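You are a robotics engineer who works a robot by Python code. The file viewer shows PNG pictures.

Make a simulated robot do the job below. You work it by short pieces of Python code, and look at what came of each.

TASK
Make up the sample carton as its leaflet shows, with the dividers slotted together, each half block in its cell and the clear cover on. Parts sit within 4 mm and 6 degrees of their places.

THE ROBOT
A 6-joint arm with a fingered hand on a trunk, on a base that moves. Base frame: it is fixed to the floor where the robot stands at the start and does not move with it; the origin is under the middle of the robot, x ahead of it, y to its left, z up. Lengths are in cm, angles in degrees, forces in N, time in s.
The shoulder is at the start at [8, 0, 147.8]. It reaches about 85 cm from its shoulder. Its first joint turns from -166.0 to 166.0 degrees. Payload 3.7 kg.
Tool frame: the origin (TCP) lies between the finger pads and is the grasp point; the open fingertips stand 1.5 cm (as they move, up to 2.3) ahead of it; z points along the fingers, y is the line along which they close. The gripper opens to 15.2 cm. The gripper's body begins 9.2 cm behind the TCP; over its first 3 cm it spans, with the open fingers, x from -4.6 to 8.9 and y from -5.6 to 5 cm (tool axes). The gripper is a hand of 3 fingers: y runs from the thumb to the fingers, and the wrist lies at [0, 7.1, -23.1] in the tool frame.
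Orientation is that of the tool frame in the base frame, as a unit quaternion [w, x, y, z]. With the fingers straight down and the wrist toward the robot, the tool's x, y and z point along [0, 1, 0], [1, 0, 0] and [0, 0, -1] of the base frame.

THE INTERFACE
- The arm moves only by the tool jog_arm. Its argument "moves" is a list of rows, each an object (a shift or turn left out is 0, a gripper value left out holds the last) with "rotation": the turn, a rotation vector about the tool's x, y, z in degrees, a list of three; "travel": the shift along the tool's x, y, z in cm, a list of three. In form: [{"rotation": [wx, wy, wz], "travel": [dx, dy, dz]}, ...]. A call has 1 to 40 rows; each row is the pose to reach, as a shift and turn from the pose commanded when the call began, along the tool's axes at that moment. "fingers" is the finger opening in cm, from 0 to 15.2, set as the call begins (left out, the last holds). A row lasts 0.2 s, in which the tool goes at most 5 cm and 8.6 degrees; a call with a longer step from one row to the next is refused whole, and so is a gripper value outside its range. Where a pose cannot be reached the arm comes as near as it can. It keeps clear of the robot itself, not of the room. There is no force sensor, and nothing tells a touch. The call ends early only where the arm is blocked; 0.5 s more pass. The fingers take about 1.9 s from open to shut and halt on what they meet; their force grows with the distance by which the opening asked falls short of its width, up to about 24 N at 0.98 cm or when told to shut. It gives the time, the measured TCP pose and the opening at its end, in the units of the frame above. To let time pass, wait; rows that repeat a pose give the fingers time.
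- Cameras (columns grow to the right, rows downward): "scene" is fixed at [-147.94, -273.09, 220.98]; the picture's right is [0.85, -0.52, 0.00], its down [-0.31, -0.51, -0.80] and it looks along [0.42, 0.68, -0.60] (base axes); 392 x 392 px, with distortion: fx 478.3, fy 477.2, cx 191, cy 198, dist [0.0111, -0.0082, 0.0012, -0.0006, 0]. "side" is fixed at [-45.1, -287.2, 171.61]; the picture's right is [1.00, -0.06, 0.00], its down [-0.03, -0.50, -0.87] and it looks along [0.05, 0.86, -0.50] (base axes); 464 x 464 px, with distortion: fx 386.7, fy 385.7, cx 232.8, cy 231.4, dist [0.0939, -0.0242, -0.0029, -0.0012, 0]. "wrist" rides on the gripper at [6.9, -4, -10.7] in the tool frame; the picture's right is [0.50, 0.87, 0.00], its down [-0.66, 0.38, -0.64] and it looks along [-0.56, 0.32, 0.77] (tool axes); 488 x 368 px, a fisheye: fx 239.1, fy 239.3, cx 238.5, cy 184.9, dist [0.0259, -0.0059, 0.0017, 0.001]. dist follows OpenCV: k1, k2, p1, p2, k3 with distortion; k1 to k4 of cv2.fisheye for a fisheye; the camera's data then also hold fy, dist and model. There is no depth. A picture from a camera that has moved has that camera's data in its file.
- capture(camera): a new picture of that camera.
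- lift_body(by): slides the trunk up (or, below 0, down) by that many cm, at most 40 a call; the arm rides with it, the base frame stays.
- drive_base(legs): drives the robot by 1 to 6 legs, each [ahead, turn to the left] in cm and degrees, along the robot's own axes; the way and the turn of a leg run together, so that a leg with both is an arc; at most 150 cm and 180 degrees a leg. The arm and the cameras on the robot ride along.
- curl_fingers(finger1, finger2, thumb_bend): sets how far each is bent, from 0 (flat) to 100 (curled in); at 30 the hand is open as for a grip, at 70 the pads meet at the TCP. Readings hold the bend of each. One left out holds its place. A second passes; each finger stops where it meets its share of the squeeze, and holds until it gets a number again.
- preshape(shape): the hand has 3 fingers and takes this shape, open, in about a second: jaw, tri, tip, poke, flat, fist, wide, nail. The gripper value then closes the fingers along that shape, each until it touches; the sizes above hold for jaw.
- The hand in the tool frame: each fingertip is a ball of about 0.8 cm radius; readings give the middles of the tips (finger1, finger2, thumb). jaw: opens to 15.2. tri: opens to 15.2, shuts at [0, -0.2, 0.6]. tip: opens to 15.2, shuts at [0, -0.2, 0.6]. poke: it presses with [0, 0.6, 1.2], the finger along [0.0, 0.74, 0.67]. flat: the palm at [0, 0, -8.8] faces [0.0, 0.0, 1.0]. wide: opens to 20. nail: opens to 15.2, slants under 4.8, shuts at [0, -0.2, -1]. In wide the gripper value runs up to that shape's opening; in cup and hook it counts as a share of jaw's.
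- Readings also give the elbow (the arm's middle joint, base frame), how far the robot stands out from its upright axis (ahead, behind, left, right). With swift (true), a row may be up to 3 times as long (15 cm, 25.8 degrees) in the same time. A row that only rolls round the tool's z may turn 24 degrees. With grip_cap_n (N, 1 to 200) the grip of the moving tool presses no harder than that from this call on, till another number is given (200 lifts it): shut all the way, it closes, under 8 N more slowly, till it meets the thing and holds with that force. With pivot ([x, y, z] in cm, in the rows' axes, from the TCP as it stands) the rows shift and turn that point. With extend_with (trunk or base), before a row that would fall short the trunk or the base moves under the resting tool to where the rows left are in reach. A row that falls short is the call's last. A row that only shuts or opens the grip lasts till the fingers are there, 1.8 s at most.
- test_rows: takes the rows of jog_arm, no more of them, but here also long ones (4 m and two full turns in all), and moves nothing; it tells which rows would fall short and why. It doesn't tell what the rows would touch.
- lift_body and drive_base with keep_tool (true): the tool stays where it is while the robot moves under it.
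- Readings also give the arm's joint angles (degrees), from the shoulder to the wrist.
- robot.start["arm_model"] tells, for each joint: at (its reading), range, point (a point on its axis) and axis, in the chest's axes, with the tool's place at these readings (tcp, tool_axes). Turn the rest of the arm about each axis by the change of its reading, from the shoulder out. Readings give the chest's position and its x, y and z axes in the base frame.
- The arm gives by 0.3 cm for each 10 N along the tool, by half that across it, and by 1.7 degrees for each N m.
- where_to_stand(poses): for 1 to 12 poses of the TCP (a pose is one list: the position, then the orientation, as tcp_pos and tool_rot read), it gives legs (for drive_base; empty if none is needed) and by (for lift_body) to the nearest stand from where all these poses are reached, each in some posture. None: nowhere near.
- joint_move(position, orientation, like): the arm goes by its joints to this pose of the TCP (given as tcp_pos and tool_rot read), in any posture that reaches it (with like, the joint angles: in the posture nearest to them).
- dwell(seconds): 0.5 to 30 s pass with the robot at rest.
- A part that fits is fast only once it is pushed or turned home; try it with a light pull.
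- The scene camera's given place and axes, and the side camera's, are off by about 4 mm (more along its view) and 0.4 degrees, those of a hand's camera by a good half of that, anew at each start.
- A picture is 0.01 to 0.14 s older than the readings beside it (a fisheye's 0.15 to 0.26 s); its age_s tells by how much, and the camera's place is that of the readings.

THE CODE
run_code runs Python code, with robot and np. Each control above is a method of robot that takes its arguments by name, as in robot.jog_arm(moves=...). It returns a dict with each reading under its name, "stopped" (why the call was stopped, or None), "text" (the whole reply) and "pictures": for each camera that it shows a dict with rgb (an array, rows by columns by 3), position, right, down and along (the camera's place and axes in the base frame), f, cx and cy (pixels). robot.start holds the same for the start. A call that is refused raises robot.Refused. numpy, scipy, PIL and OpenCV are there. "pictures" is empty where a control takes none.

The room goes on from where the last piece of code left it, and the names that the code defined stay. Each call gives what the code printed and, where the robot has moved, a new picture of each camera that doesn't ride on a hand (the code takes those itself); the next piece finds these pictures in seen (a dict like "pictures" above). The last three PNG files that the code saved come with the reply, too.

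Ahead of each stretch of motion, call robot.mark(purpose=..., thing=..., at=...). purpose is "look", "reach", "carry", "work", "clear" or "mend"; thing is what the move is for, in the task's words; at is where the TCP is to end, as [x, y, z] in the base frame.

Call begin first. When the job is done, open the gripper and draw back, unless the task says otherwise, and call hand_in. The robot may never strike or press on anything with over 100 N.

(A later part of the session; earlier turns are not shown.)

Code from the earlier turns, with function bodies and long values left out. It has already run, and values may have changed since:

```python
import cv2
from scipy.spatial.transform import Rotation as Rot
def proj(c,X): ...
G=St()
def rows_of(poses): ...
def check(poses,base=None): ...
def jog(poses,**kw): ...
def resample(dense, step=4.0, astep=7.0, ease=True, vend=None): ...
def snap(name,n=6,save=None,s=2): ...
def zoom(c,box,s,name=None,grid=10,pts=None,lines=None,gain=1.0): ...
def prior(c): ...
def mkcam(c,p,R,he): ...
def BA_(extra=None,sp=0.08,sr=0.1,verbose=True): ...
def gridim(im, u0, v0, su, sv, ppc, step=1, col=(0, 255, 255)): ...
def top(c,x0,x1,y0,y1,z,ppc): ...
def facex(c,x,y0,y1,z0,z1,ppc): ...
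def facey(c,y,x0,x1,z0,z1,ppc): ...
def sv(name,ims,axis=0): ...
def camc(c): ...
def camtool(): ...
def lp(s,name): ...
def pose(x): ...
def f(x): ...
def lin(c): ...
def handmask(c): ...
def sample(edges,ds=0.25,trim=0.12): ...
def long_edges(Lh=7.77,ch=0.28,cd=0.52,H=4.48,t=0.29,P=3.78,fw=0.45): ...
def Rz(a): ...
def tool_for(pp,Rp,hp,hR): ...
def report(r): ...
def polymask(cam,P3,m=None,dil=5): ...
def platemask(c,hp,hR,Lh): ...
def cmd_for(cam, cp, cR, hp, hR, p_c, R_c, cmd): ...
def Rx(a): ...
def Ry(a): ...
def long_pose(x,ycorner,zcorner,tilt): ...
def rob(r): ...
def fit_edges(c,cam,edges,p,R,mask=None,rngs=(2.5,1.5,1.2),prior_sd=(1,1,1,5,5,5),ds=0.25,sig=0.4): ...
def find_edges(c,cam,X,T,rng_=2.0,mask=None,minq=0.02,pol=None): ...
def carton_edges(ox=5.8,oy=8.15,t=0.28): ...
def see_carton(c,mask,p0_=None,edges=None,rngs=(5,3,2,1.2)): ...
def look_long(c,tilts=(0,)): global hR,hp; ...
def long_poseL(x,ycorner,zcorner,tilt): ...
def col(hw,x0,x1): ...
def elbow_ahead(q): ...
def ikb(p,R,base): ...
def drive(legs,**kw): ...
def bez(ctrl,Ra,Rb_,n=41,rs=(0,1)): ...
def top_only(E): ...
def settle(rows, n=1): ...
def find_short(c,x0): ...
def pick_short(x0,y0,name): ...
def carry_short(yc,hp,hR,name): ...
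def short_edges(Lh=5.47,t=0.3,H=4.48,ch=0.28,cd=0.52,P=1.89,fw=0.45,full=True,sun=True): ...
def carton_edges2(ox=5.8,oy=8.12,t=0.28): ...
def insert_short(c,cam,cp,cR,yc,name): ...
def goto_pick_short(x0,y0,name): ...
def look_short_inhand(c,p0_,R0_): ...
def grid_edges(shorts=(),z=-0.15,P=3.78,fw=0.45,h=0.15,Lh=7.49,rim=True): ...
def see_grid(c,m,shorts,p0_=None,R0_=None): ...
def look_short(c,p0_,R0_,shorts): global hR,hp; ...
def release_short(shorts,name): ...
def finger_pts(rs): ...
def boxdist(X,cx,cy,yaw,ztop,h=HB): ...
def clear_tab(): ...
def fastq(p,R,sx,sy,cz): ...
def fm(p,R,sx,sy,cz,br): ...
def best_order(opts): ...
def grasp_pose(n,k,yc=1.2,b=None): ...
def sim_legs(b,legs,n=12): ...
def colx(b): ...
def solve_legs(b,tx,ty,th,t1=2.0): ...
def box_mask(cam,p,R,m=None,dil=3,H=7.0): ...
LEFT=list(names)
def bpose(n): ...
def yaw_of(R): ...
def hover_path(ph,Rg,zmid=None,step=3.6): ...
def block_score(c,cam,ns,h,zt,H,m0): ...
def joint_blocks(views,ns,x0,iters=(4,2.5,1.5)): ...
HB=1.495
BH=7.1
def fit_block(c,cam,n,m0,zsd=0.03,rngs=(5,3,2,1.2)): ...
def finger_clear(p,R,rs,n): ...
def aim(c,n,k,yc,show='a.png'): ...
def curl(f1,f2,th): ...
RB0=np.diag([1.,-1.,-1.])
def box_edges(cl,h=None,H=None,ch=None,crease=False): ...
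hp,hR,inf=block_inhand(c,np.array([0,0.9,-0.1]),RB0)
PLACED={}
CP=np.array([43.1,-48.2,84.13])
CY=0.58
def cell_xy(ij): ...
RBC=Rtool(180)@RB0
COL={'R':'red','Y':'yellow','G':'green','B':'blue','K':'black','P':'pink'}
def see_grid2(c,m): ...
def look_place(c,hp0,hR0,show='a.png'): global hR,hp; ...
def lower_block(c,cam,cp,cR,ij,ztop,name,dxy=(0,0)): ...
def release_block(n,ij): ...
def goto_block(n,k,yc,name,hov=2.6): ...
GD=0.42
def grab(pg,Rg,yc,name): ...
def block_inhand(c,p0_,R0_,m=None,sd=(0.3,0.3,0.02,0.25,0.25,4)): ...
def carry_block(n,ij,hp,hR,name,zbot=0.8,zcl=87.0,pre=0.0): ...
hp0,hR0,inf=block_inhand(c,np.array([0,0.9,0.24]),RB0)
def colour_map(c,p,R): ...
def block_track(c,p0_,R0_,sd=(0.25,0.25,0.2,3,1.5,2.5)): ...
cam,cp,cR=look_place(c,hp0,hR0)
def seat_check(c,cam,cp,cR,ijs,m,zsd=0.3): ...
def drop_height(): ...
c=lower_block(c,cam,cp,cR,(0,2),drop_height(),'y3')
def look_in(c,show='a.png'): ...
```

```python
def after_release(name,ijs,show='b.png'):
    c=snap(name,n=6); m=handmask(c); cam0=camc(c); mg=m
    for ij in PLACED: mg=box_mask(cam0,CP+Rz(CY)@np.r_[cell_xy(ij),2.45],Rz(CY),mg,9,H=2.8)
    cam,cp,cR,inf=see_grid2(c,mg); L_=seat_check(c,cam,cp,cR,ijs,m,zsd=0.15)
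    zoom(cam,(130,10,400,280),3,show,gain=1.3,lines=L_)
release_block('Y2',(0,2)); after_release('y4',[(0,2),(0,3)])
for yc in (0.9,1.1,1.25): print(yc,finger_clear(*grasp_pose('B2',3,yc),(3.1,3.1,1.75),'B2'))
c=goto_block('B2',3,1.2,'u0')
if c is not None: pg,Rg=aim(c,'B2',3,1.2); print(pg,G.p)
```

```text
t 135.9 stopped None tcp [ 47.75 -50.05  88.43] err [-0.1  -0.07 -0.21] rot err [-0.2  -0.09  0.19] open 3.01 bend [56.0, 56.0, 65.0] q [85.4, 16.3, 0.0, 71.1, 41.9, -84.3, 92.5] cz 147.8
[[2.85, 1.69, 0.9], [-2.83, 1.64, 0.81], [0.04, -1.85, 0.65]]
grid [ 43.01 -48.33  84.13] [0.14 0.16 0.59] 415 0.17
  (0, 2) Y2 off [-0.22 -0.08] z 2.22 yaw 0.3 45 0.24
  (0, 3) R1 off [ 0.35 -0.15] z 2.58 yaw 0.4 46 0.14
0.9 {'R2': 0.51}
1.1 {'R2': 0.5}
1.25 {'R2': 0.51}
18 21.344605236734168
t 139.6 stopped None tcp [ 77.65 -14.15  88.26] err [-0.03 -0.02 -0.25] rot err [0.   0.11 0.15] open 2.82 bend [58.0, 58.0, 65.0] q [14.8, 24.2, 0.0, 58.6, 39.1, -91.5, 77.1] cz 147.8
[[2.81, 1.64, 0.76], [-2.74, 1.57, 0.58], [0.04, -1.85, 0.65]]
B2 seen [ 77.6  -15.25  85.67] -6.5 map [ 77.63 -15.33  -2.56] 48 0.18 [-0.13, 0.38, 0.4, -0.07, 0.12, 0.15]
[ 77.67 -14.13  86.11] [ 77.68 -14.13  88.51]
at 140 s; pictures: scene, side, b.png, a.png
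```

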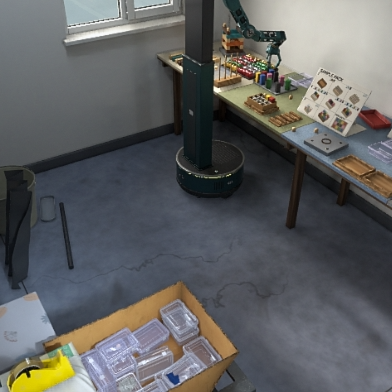

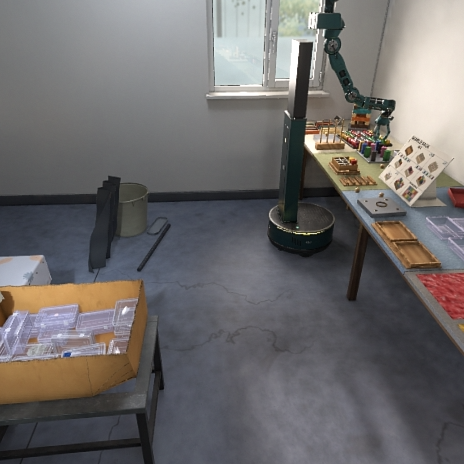

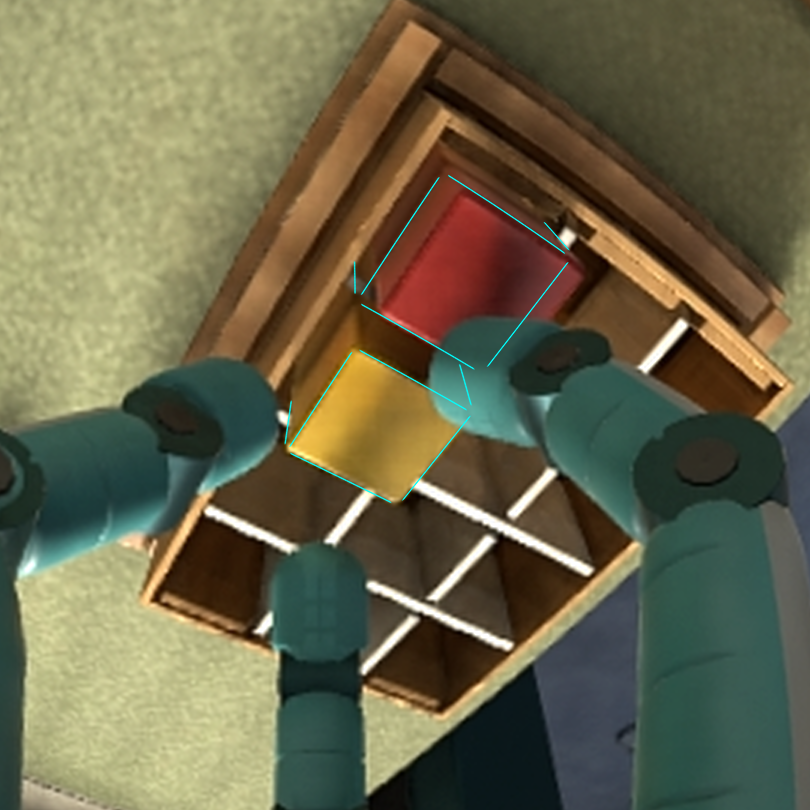

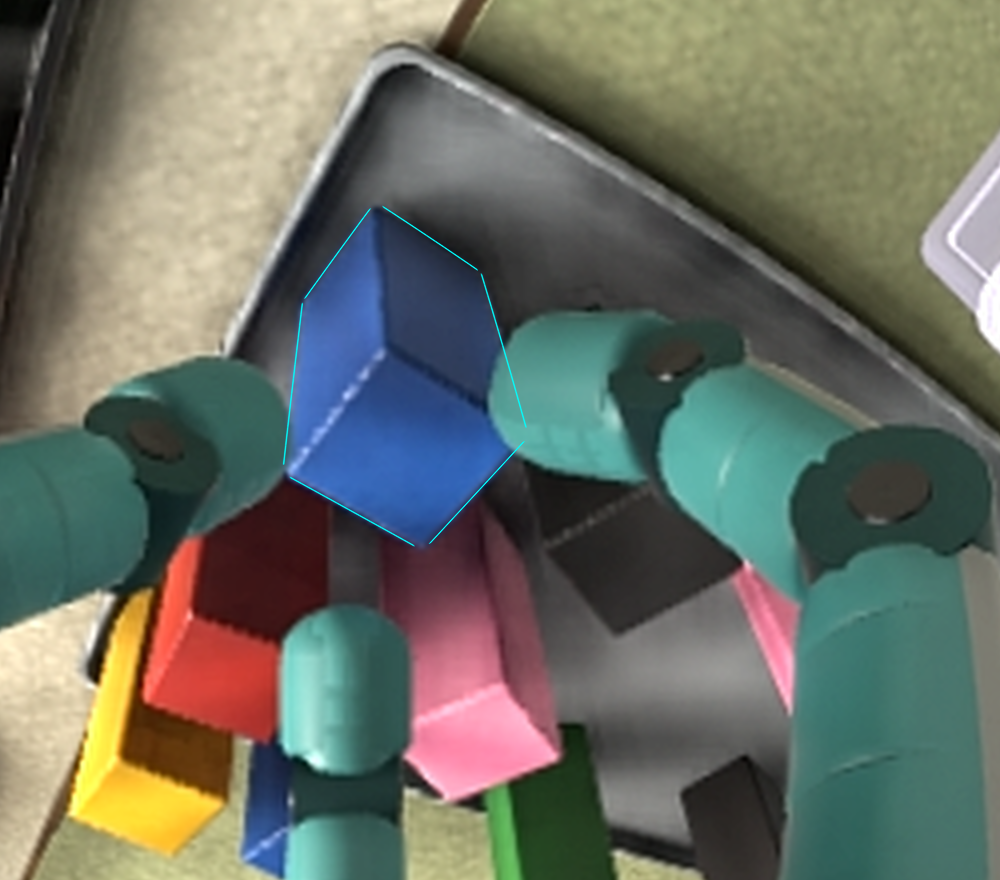

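```python
def grab(pg,Rg,yc,name):
    jog([(G.p+(pg-G.p)*np.array([a,a,b_]),Rg) for a,b_ in ((1,0.28),(1,0.62),(1,0.9),(1,1))])
    curl(70,70,min(70,70-(2.3-yc-0.15-0.8)/0.19))
    c=snap(name,n=6)
    hp0,hR0,inf=block_inhand(c,np.array([0,yc,0.6-GD+0.03]),RB0)
    ct=camtool(); ct['rgb']=c['rgb']; sv('b.png',[zoom(ct,(110,0,420,300),2.5,gain=1.2),zoom(ct,(200,80,295,208),5.8,lines=inf['lines'],gain=1.5)],1)
    t=np.array(G.last['fingertips']); w_=t[0,0]-t[1,0]
    ok=4.2<w_<4.75 and abs(hp0[0])<0.4 and abs(hp0[1]-yc)<0.45
    print('pinch width',round(w_,2),'ok',ok)
    return c,hp0,hR0,ok
GD=0.62; pg,Rg=aim(c,'B2',3,1.2,show=None)
c,hp0,hR0,ok=grab(pg,Rg,1.2,'u1')
if ok:
    c=carry_block('B2',(0,0),hp0,RB0,'u2')
    if c is not None: cam,cp,cR=look_place(c,hp0,hR0); print(cell_xy((0,0)))
```

```text
B2 seen [ 77.6  -15.25  85.67] -6.5 map [ 77.63 -15.33  -2.56] 48 0.18 [-0.13, 0.38, 0.4, -0.07, 0.12, 0.15]
t 140.7 stopped None tcp [ 77.6  -14.24  85.8 ] err [-0.07 -0.11 -0.11] rot err [-0.13  0.27 -0.12] open 2.82 bend [58.0, 58.0, 65.0] q [15.1, 24.6, 0.0, 52.1, 39.8, -84.3, 76.3] cz 147.8
t 142.0 stopped None tcp [ 77.52 -14.39  85.84] err [-0.15 -0.26 -0.07] rot err [-0.13  0.27 -0.  ] open 1.75 bend [60.0, 60.0, 69.0] q [15.1, 24.6, 0.0, 52.3, 39.8, -84.4, 76.3] cz 147.81
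[[2.16, 1.3, 0.96], [-2.22, 1.27, 1.0], [-0.06, -1.18, 0.68]]
in hand [0.03 1.19 0.01] [-0.13 -0.02  0.45] 48 0.12 [0.21, -0.1, -0.01, 0.03, 0.0, -0.18, -0.04, -0.01]
pinch width 4.38 ok True
20 12.992679700957837
t 146.2 stopped None tcp [ 48.01 -42.58  91.89] err [-0.01 -0.13 -0.15] rot err [-0.08  0.08 -0.09] open 1.69 bend [60.0, 60.0, 69.0] q [82.3, 3.0, 0.0, 97.0, 39.4, -92.1, 103.0] cz 147.8
[[2.2, 1.18, 1.12], [-2.07, 1.19, 1.09], [-0.06, -1.18, 0.68]]
  by colour [0.13 1.24 0.17] [ 0.85 -1.03  0.82] 35 [0.06, -0.07, 0.0, -0.32, -0.15, 0.63]
in hand [0.11 1.25 0.14] [ 1.34 -0.45  0.57] 43 0.11 [-0.28, -0.0, 0.09, 1.23, -0.06, 0.18, 0.1, -0.22]
grid [ 43.01 -48.11  84.05] [-0.05  0.26  0.55] 416 0.15
bottom [3.92 5.54 0.62] top [3.74 5.5  7.72] [ 0.37 -1.47 -0.7 ] tcp [4.99 5.6  7.86]
[3.78 5.67]
at 146 s; pictures: scene, side, b.png, a.png
```

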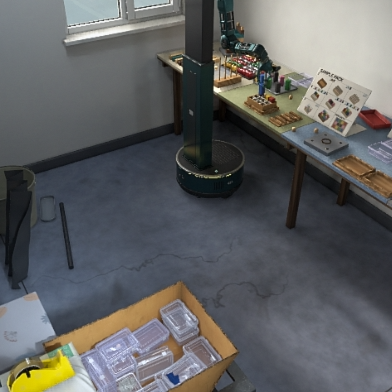

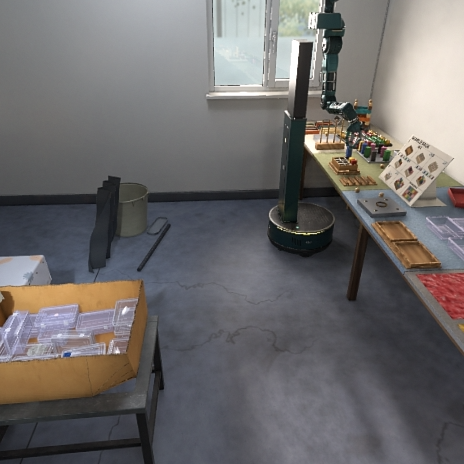

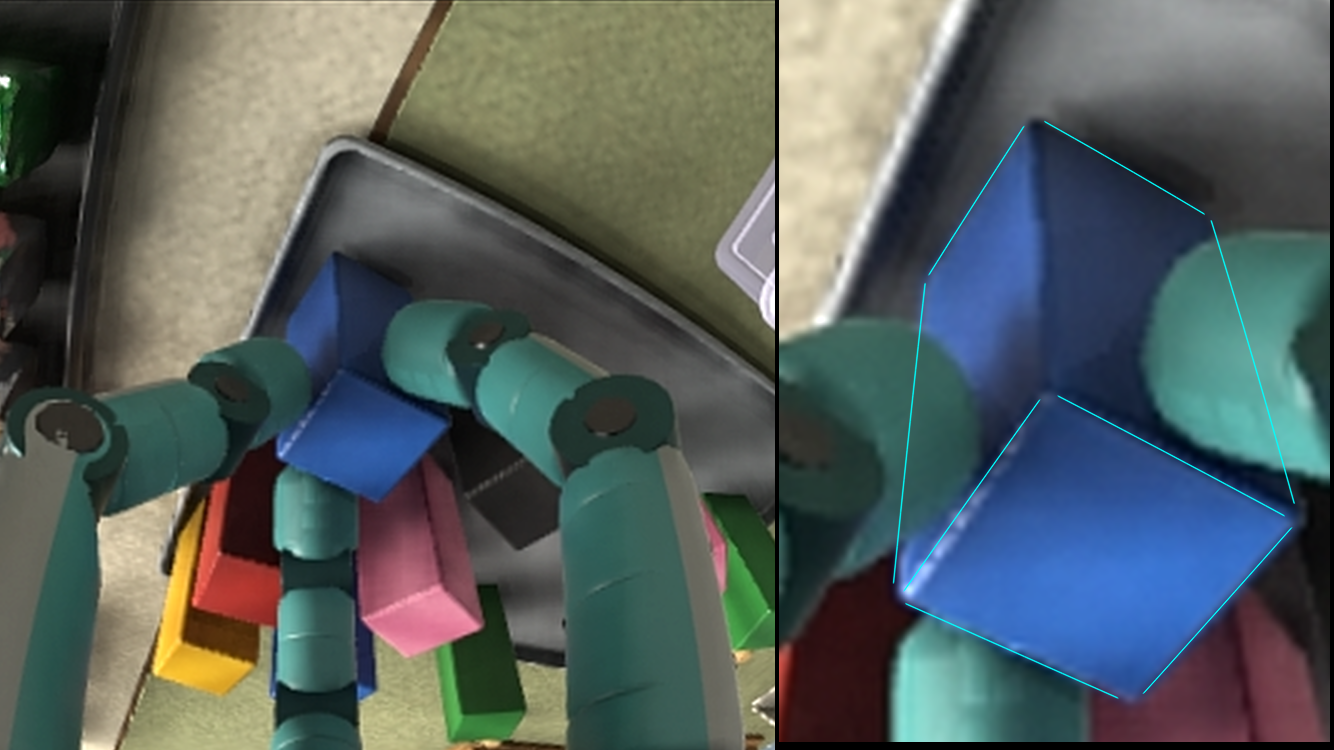

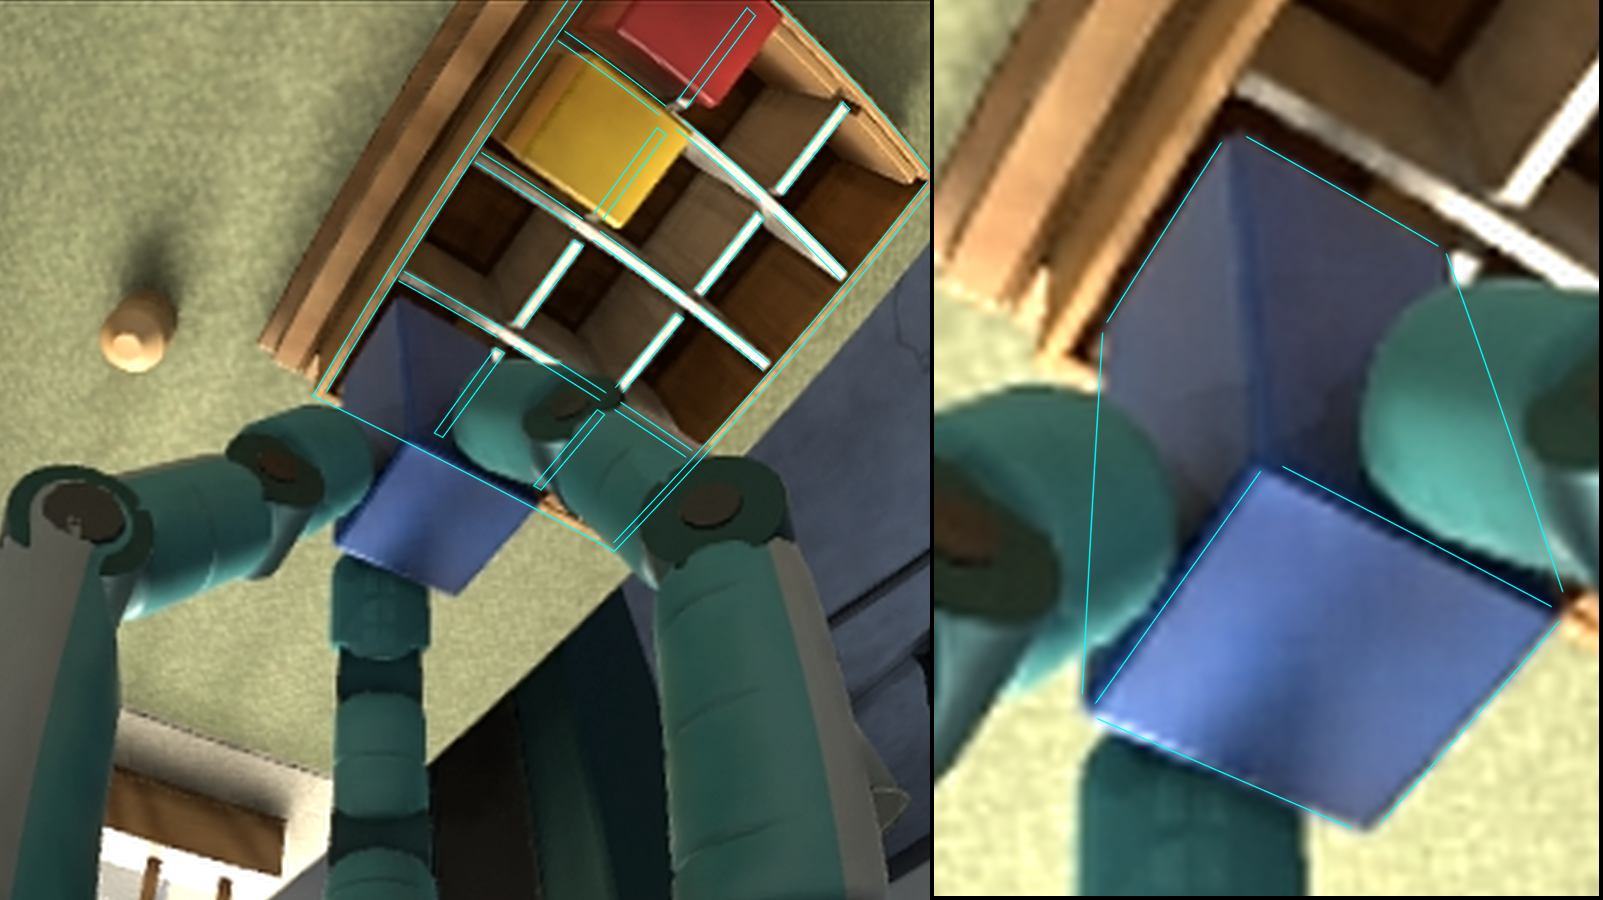

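```python
c=lower_block(c,cam,cp,cR,(0,0),2.42,'u3'); tp=look_in(c,None)
if np.abs(tp[:2]-cell_xy((0,0))).max()<0.35 and tp[2]<2.9:
    release_block('B2',(0,0)); after_release('u4',[(0,0)])
    print(finger_clear(*grasp_pose('G1',2,1.2),(3.15,3.15,1.85),'G1'))
    c=goto_block('G1',2,1.2,'g0')
    if c is not None: GD=0.5; pg,Rg=aim(c,'G1',2,1.2); print(pg,G.p)
```

```text
7 23.24094810407442
t 148.1 stopped None tcp [ 47.9  -42.43  86.54] err [-0.14 -0.16 -0.17] rot err [-0.04  0.07 -0.31] open 1.69 bend [60.0, 60.0, 69.0] q [81.3, 3.1, 0.0, 85.5, 38.2, -82.9, 96.1] cz 147.8
[[2.2, 1.18, 1.12], [-2.07, 1.19, 1.09], [-0.06, -1.18, 0.68]]
grid [ 43.09 -48.2   83.98] [-0.12  0.29  0.79] 371 0.2
in hand [0.   1.26 0.17] [ 1.31 -0.34 -0.53] 0.21
top [3.75 5.8  2.44] [ 0.06 -0.1   0.7 ] tcp [5.01 5.81 2.58]
t 149.4 stopped None tcp [ 47.89 -42.44  86.57] err [-0.15 -0.17 -0.14] rot err [-0.12 -0.01 -0.31] open 2.97 bend [56.0, 56.0, 65.0] q [81.3, 3.1, 0.0, 85.6, 38.2, -82.9, 96.1] cz 147.8
[[2.88, 1.7, 0.96], [-2.75, 1.66, 0.91], [-0.01, -1.8, 0.61]]
grid [ 43.1  -48.23  84.06] [-0.08  0.27  0.68] 377 0.18
  (0, 0) B2 off [-0.23  0.09] z 2.32 yaw 1.6 48 0.25
{}
11 27.34398426530669
t 151.8 stopped None tcp [ 66.38 -26.83  88.51] err [-0.25  0.12  0.  ] rot err [ 0.16  0.03 -0.06] open 2.79 bend [58.0, 58.0, 64.0] q [38.6, 0.8, 0.0, 92.3, 35.4, -74.1, 115.8] cz 147.8
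[[2.68, 1.5, 0.55], [-2.76, 1.65, 0.57], [-0.01, -1.8, 0.61]]
G1 seen [ 65.51 -27.43  85.69] 23.7 map [ 65.53 -27.42  23.06] 49 0.29 [-0.97, 0.24, -0.09, 0.1, 0.13, -0.3]
[ 66.82 -27.14  85.8 ] [ 66.63 -26.95  88.51]
at 152 s; pictures: scene, side, b.png, a.png
```

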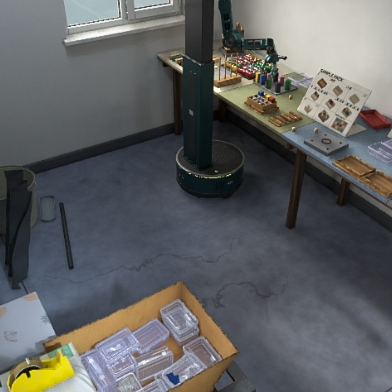

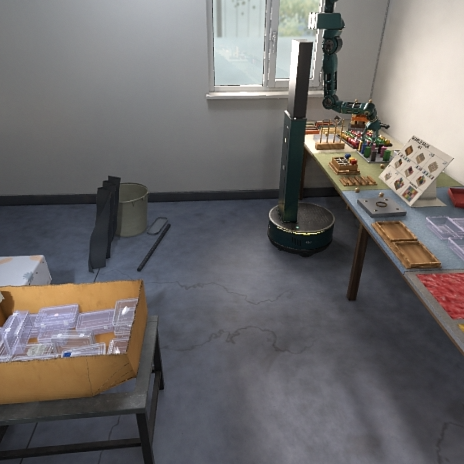

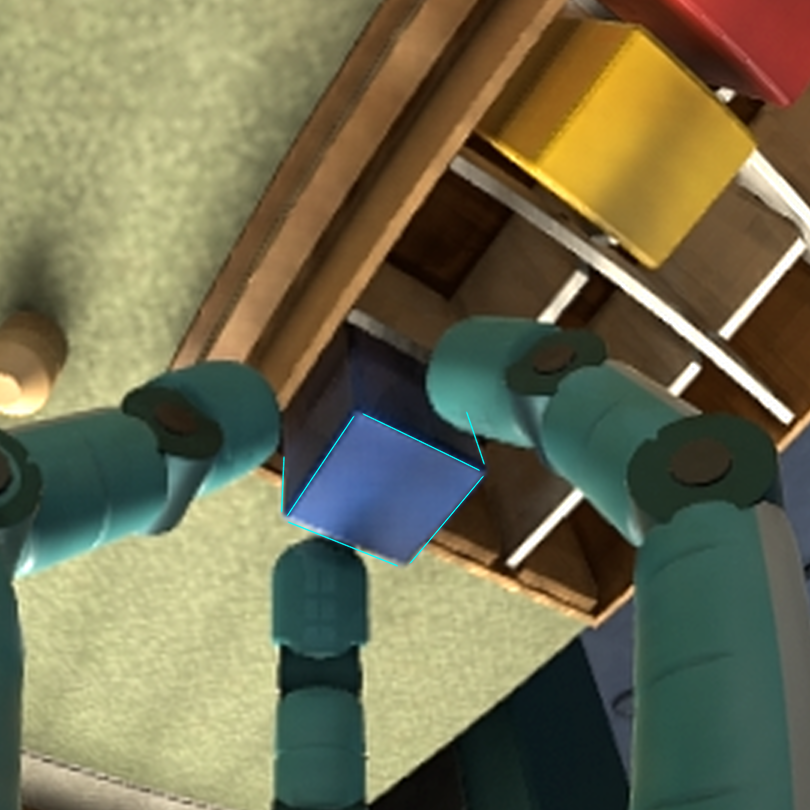

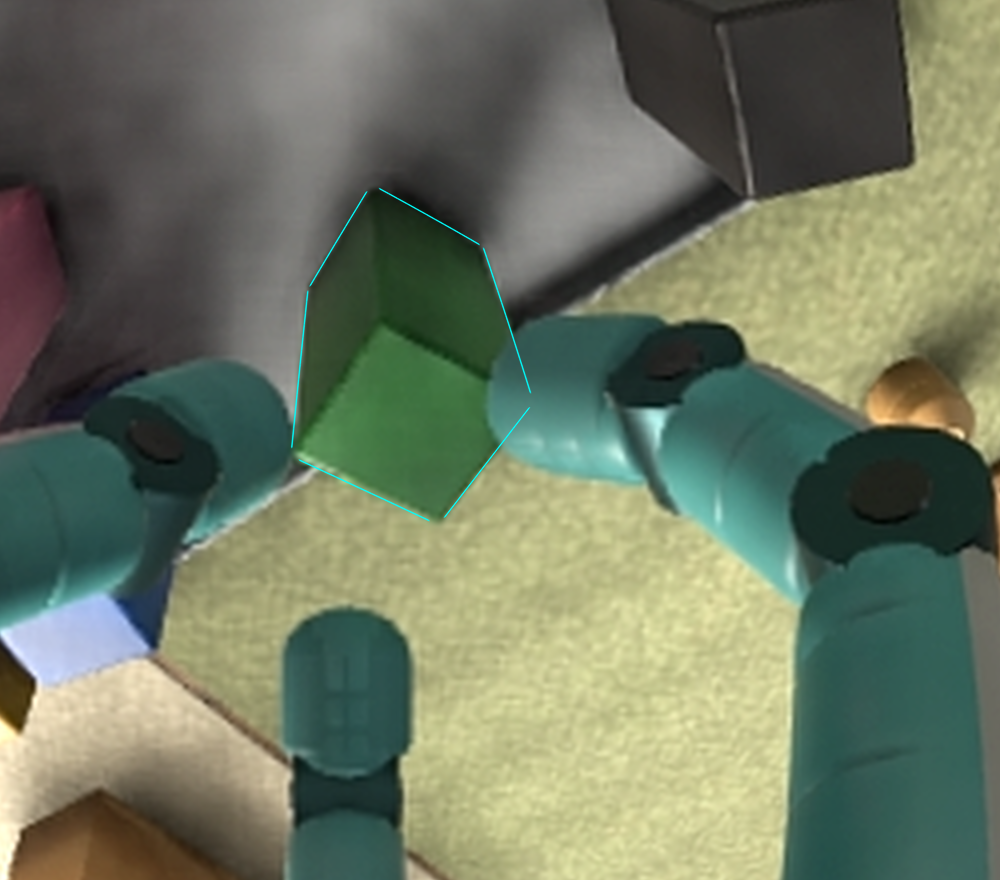

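```python
import inspect
c,hp0,hR0,ok=grab(pg,Rg,1.2,'g1')
```

```text
t 153.0 stopped None tcp [ 66.75 -27.21  85.63] err [-0.07 -0.07 -0.17] rot err [ 0.13 -0.12 -0.15] open 2.79 bend [58.0, 58.0, 64.0] q [39.1, 2.1, 0.0, 84.4, 37.2, -68.9, 110.5] cz 147.8
t 154.1 stopped None tcp [ 66.74 -27.2   85.65] err [-0.08 -0.06 -0.15] rot err [-0.03 -0.15 -0.15] open 1.71 bend [60.0, 60.0, 69.0] q [39.1, 2.1, 0.0, 84.5, 37.1, -68.9, 110.6] cz 147.8
[[2.23, 1.27, 0.88], [-2.32, 1.27, 0.9], [0.01, -1.02, 0.66]]
in hand [-0.14  1.34  0.12] [ 0.14 -0.39  0.32] 50 0.37 [0.37, 0.19, -1.04, -0.28, 0.82, 0.37, 1.48, -0.12]
pinch width 4.55 ok True
at 154 s; pictures: scene, side, b.png
```

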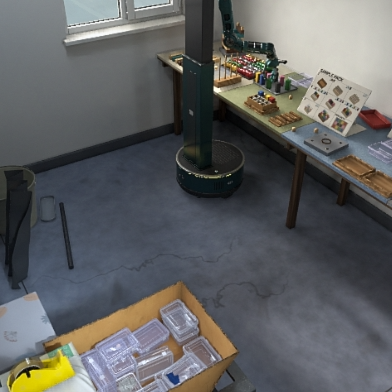

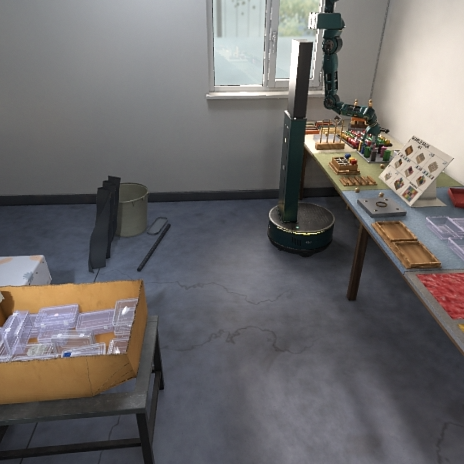

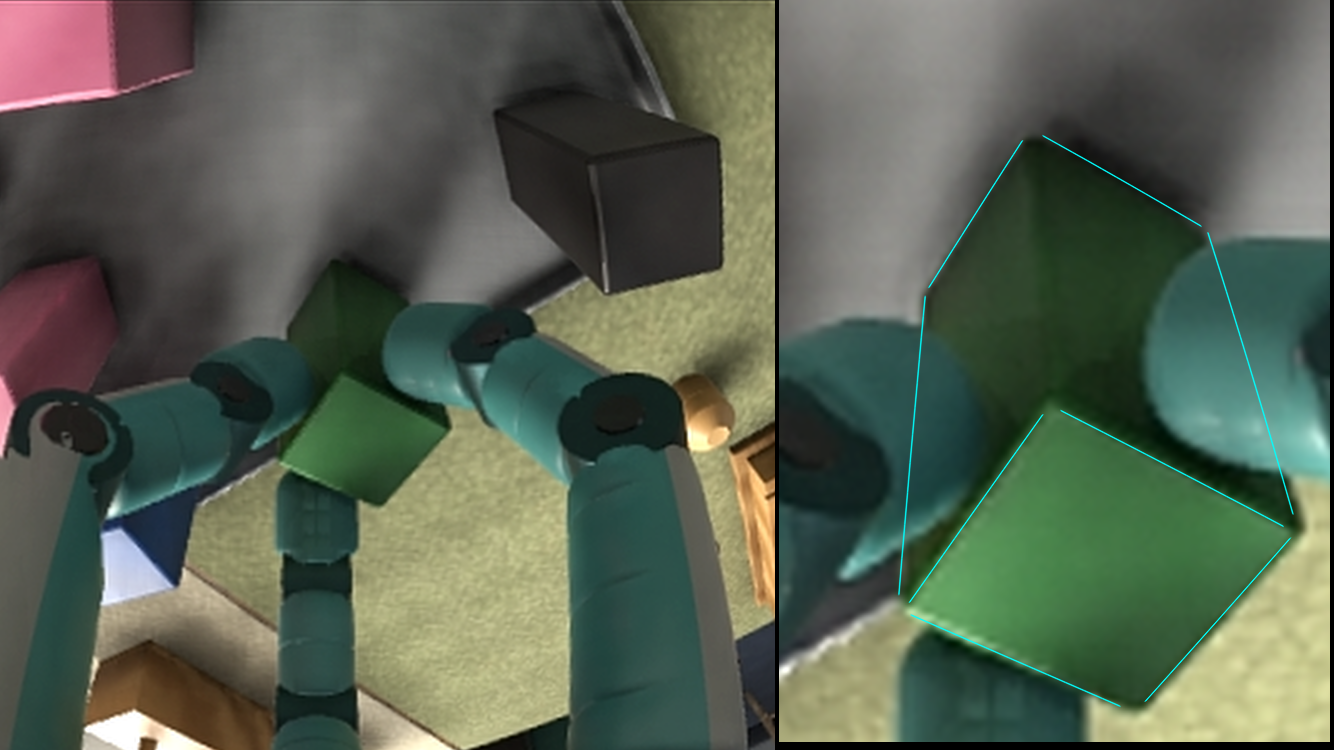

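```python
c=carry_block('G1',(0,1),hp0,RB0,'g2')
cam,cp,cR=look_place(c,hp0,hR0)
```

```text
14 19.088230795998072
t 157.1 stopped None tcp [ 48.28 -46.33  91.99] err [ 0.08  0.07 -0.16] rot err [-0.16 -0.    0.07] open 1.64 bend [60.0, 59.0, 70.0] q [82.9, 9.5, 0.0, 89.0, 39.4, -91.4, 101.4] cz 147.8
[[2.08, 1.19, 0.88], [-2.32, 1.27, 1.08], [0.03, -1.13, 0.69]]
  by colour [-0.12  1.46  0.29] [ 1.69 -1.6   1.56] 34 [0.16, -0.17, 0.09, -0.13, 0.37, 0.13]
in hand [-0.15  1.36  0.23] [ 0.75 -0.72  0.18] 48 0.19 [0.26, 0.01, -0.15, 0.04, -0.06, 0.39, 0.79, 0.5]
grid [ 43.18 -48.09  84.02] [-0.03  0.07  0.56] 291 0.15
bottom [3.91 2.05 0.7 ] top [3.82 1.97 7.79] [ 0.66 -0.71 -0.08] tcp [5.18 1.82 8.02]
at 157 s; pictures: scene, side, a.png
```

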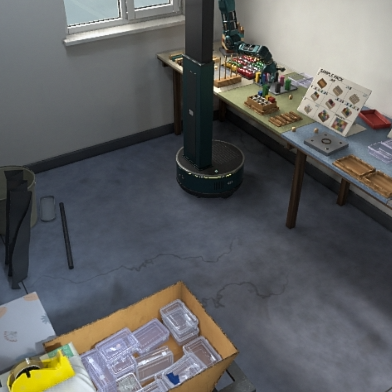

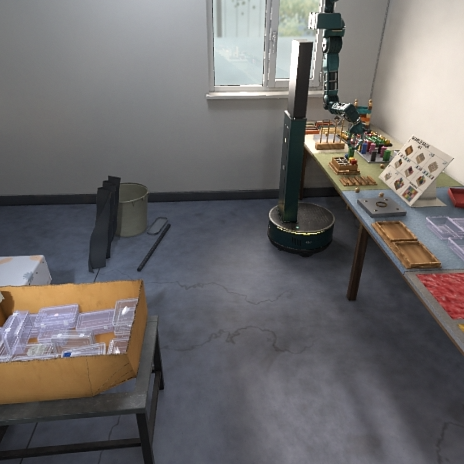

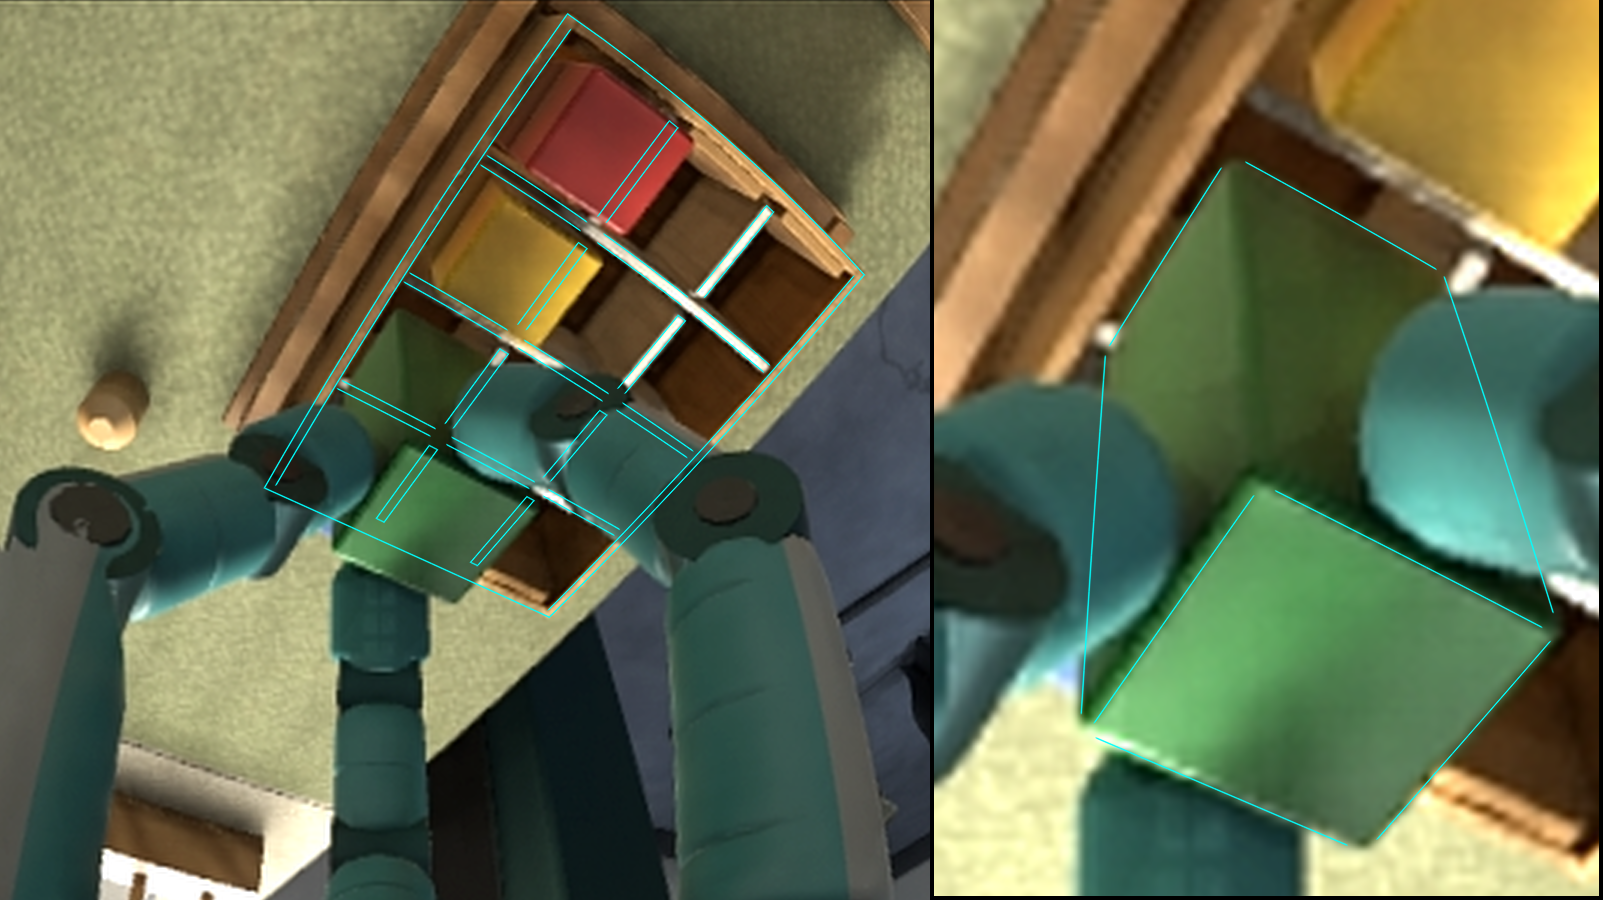

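```python
print(cell_xy((0,1)),drop_height())
c=lower_block(c,cam,cp,cR,(0,1),drop_height(),'g3')
tp=look_in(c)
```

```text
[3.78 1.89] 4.223993388733341
5 24.42726881523923
t 158.5 stopped None tcp [ 48.3  -46.64  88.44] err [ 0.14 -0.16 -0.13] rot err [ 0.17  0.26 -0.02] open 1.64 bend [60.0, 59.0, 70.0] q [82.2, 10.0, 0.0, 80.6, 38.7, -84.7, 96.7] cz 147.8
[[2.08, 1.19, 0.88], [-2.32, 1.27, 1.08], [0.03, -1.13, 0.69]]
grid [ 43.12 -48.3   84.13] [0.03 0.26 0.54] 325 0.15
in hand [-0.14  1.34  0.2 ] [ 0.74 -0.83 -0.05] 0.08
top [3.92 1.78 4.09] [ 0.3  -0.06  0.21] tcp [5.26 1.65 4.28]
at 159 s; pictures: scene, side, a.png
```

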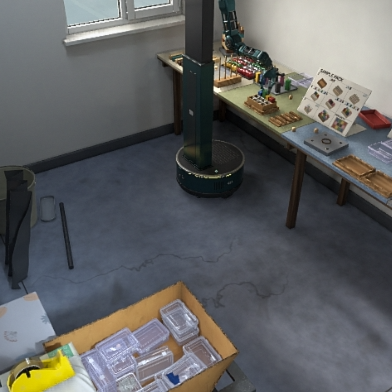

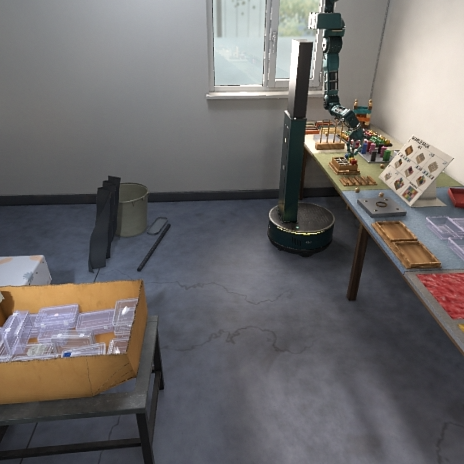

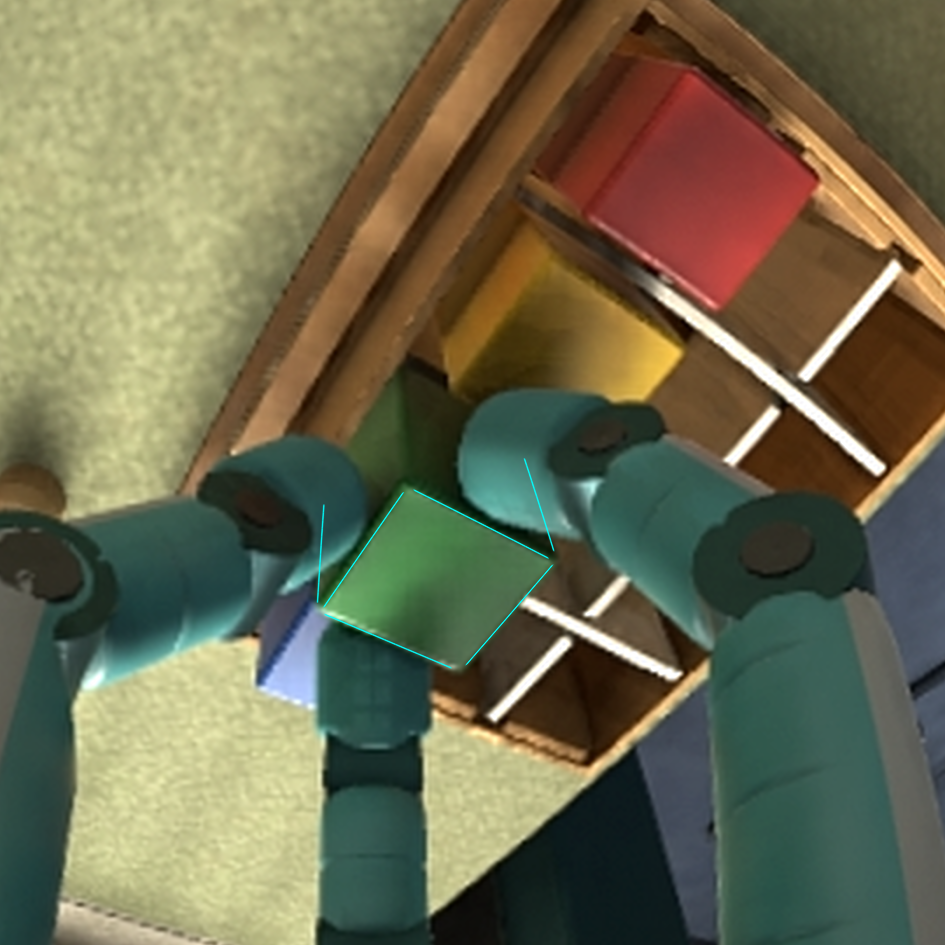

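```python
release_block('G1',(0,1))
after_release('g4',[(0,1),(0,2),(0,3)])
```

```text
t 159.8 stopped None tcp [ 48.28 -46.6   88.44] err [ 0.12 -0.12 -0.13] rot err [ 0.17  0.26 -0.02] open 2.87 bend [57.0, 56.0, 65.0] q [82.2, 10.0, 0.0, 80.7, 38.7, -84.7, 96.7] cz 147.8
[[2.81, 1.56, 0.71], [-2.99, 1.76, 0.74], [0.02, -1.79, 0.61]]
grid [ 43.07 -48.28  84.12] [0.13 0.2  0.48] 357 0.15
  (0, 1) G1 off [ 0.05 -0.06] z 2.13 yaw 0.6 33 0.19
  (0, 2) Y2 off [-0.05 -0.32] z 2.63 yaw 2.0 44 0.25
  (0, 3) R1 off [-0.24 -0.09] z 2.27 yaw 1.1 62 0.21
at 160 s; pictures: scene, side, b.png
```

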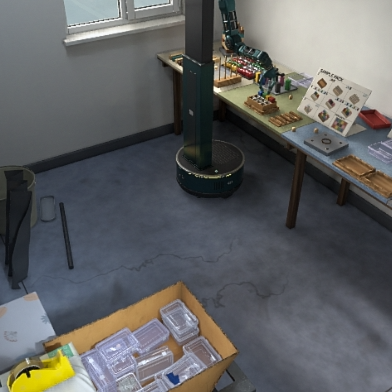

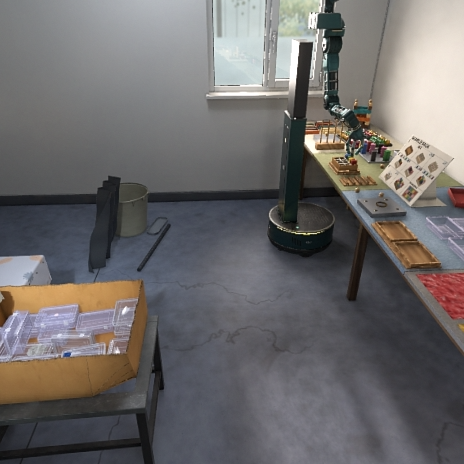

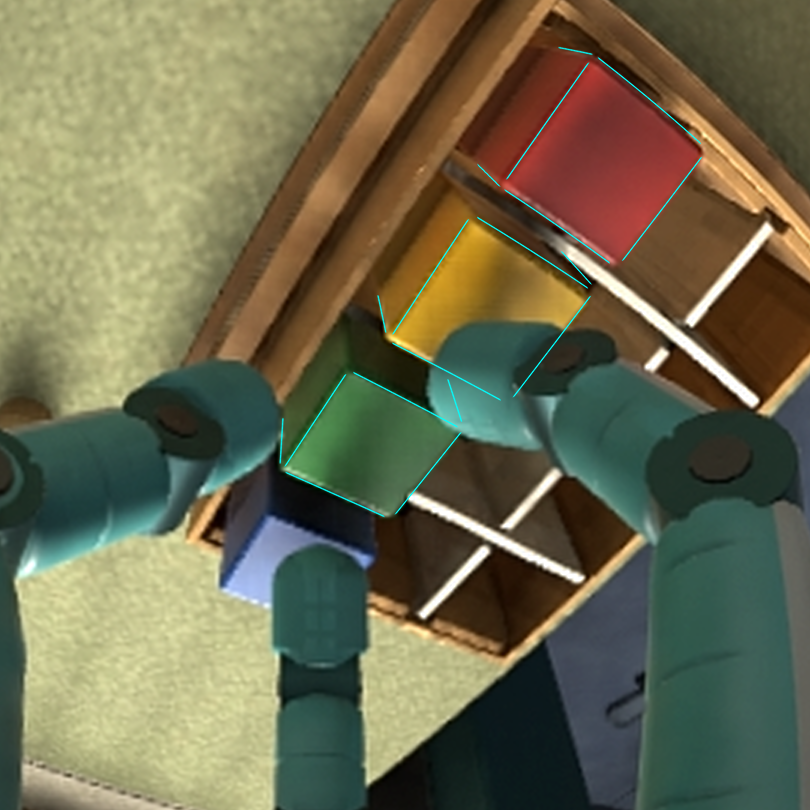

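```python
print(LEFT)
pg,Rg=grasp_pose('K1',2,1.2); print(pg,yaw_of(Rg), finger_clear(pg,Rg,(3.2,3.4,1.8),'K1'))
c=goto_block('K1',2,1.2,'k0')
pg,Rg=aim(c,'K1',2,1.2)
```

```text
['K1', 'B1', 'Y1', 'P1', 'R2', 'G2', 'P2', 'K2']
[ 67.99 -36.07  85.81] -106.1053089229717 {}
10 23.701782396409385
t 161.9 stopped None tcp [ 67.95 -36.12  88.35] err [-0.04 -0.05 -0.16] rot err [0.25 0.05 0.01] open 2.79 bend [58.0, 58.0, 65.0] q [43.6, 7.5, 0.0, 83.6, 20.0, -55.9, 148.0] cz 147.8
[[2.74, 1.49, 0.56], [-2.7, 1.46, 0.61], [0.02, -1.79, 0.61]]
K1 seen [ 66.97 -35.74  85.67] -15.6 map [ 66.83 -35.74 -16.11] 42 0.21 [-0.62, 0.23, -0.05, -0.07, 0.14, -0.27]
at 162 s; pictures: scene, side, a.png
```

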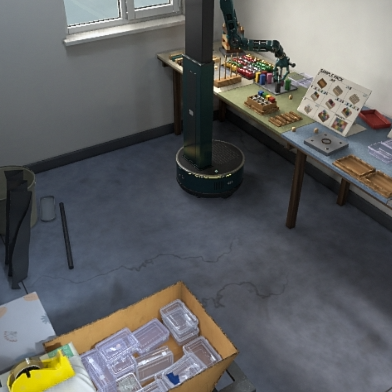

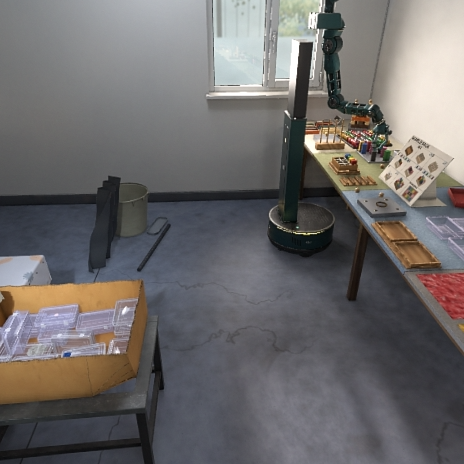

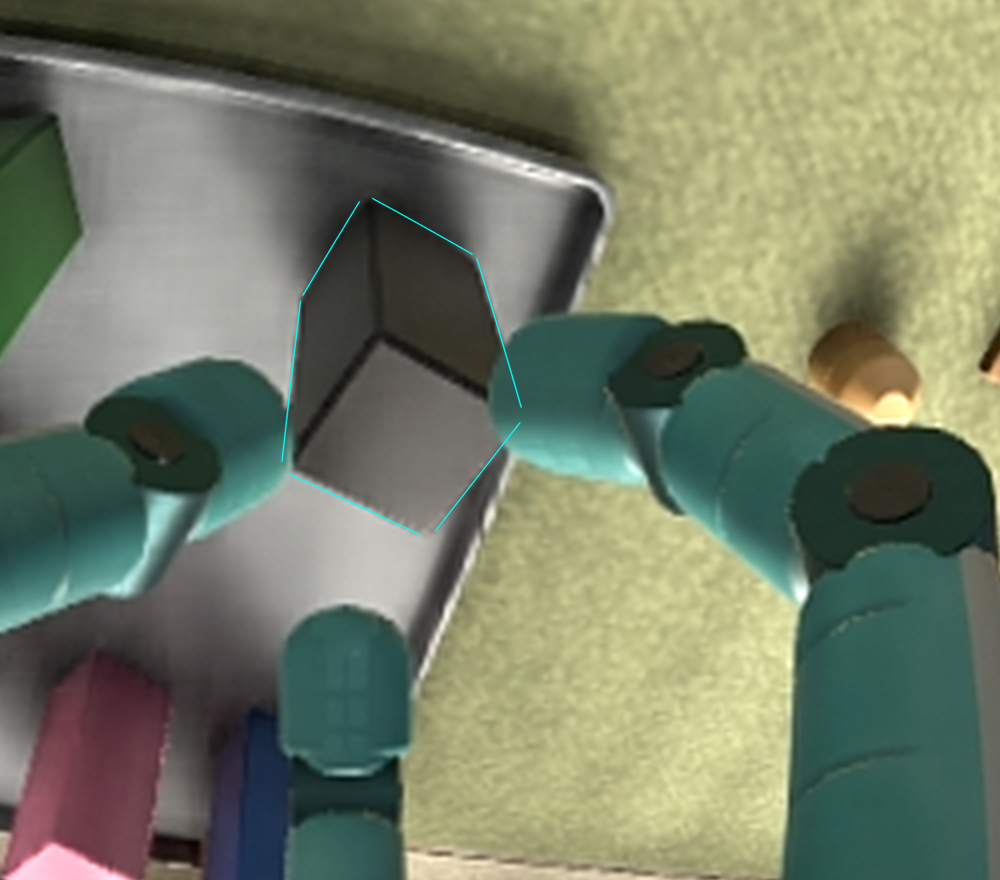

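```python
c,hp0,hR0,ok=grab(pg,Rg,1.2,'k1')
```

```text
t 163.0 stopped None tcp [ 67.98 -36.25  85.99] err [-0.13 -0.12  0.02] rot err [-0.1  -0.19  0.11] open 2.79 bend [58.0, 58.0, 65.0] q [43.6, 8.0, 0.0, 77.4, 21.7, -50.2, 144.6] cz 147.8
t 164.3 stopped None tcp [ 68.08 -36.3   85.87] err [-0.03 -0.17 -0.1 ] rot err [-0.1  -0.19  0.11] open 1.71 bend [60.0, 60.0, 69.0] q [43.6, 8.0, 0.0, 77.5, 21.7, -50.3, 144.7] cz 147.81
[[2.26, 1.32, 0.97], [-2.16, 1.24, 0.9], [-0.03, -0.94, 0.61]]
in hand [-0.02  1.35  0.14] [ 0.19 -0.06  1.65] 41 0.26 [-0.31, 0.15, 0.48, 0.01, 0.19, -0.36, -0.19, 0.15]
pinch width 4.42 ok True
at 164 s; pictures: scene, side, b.png
```

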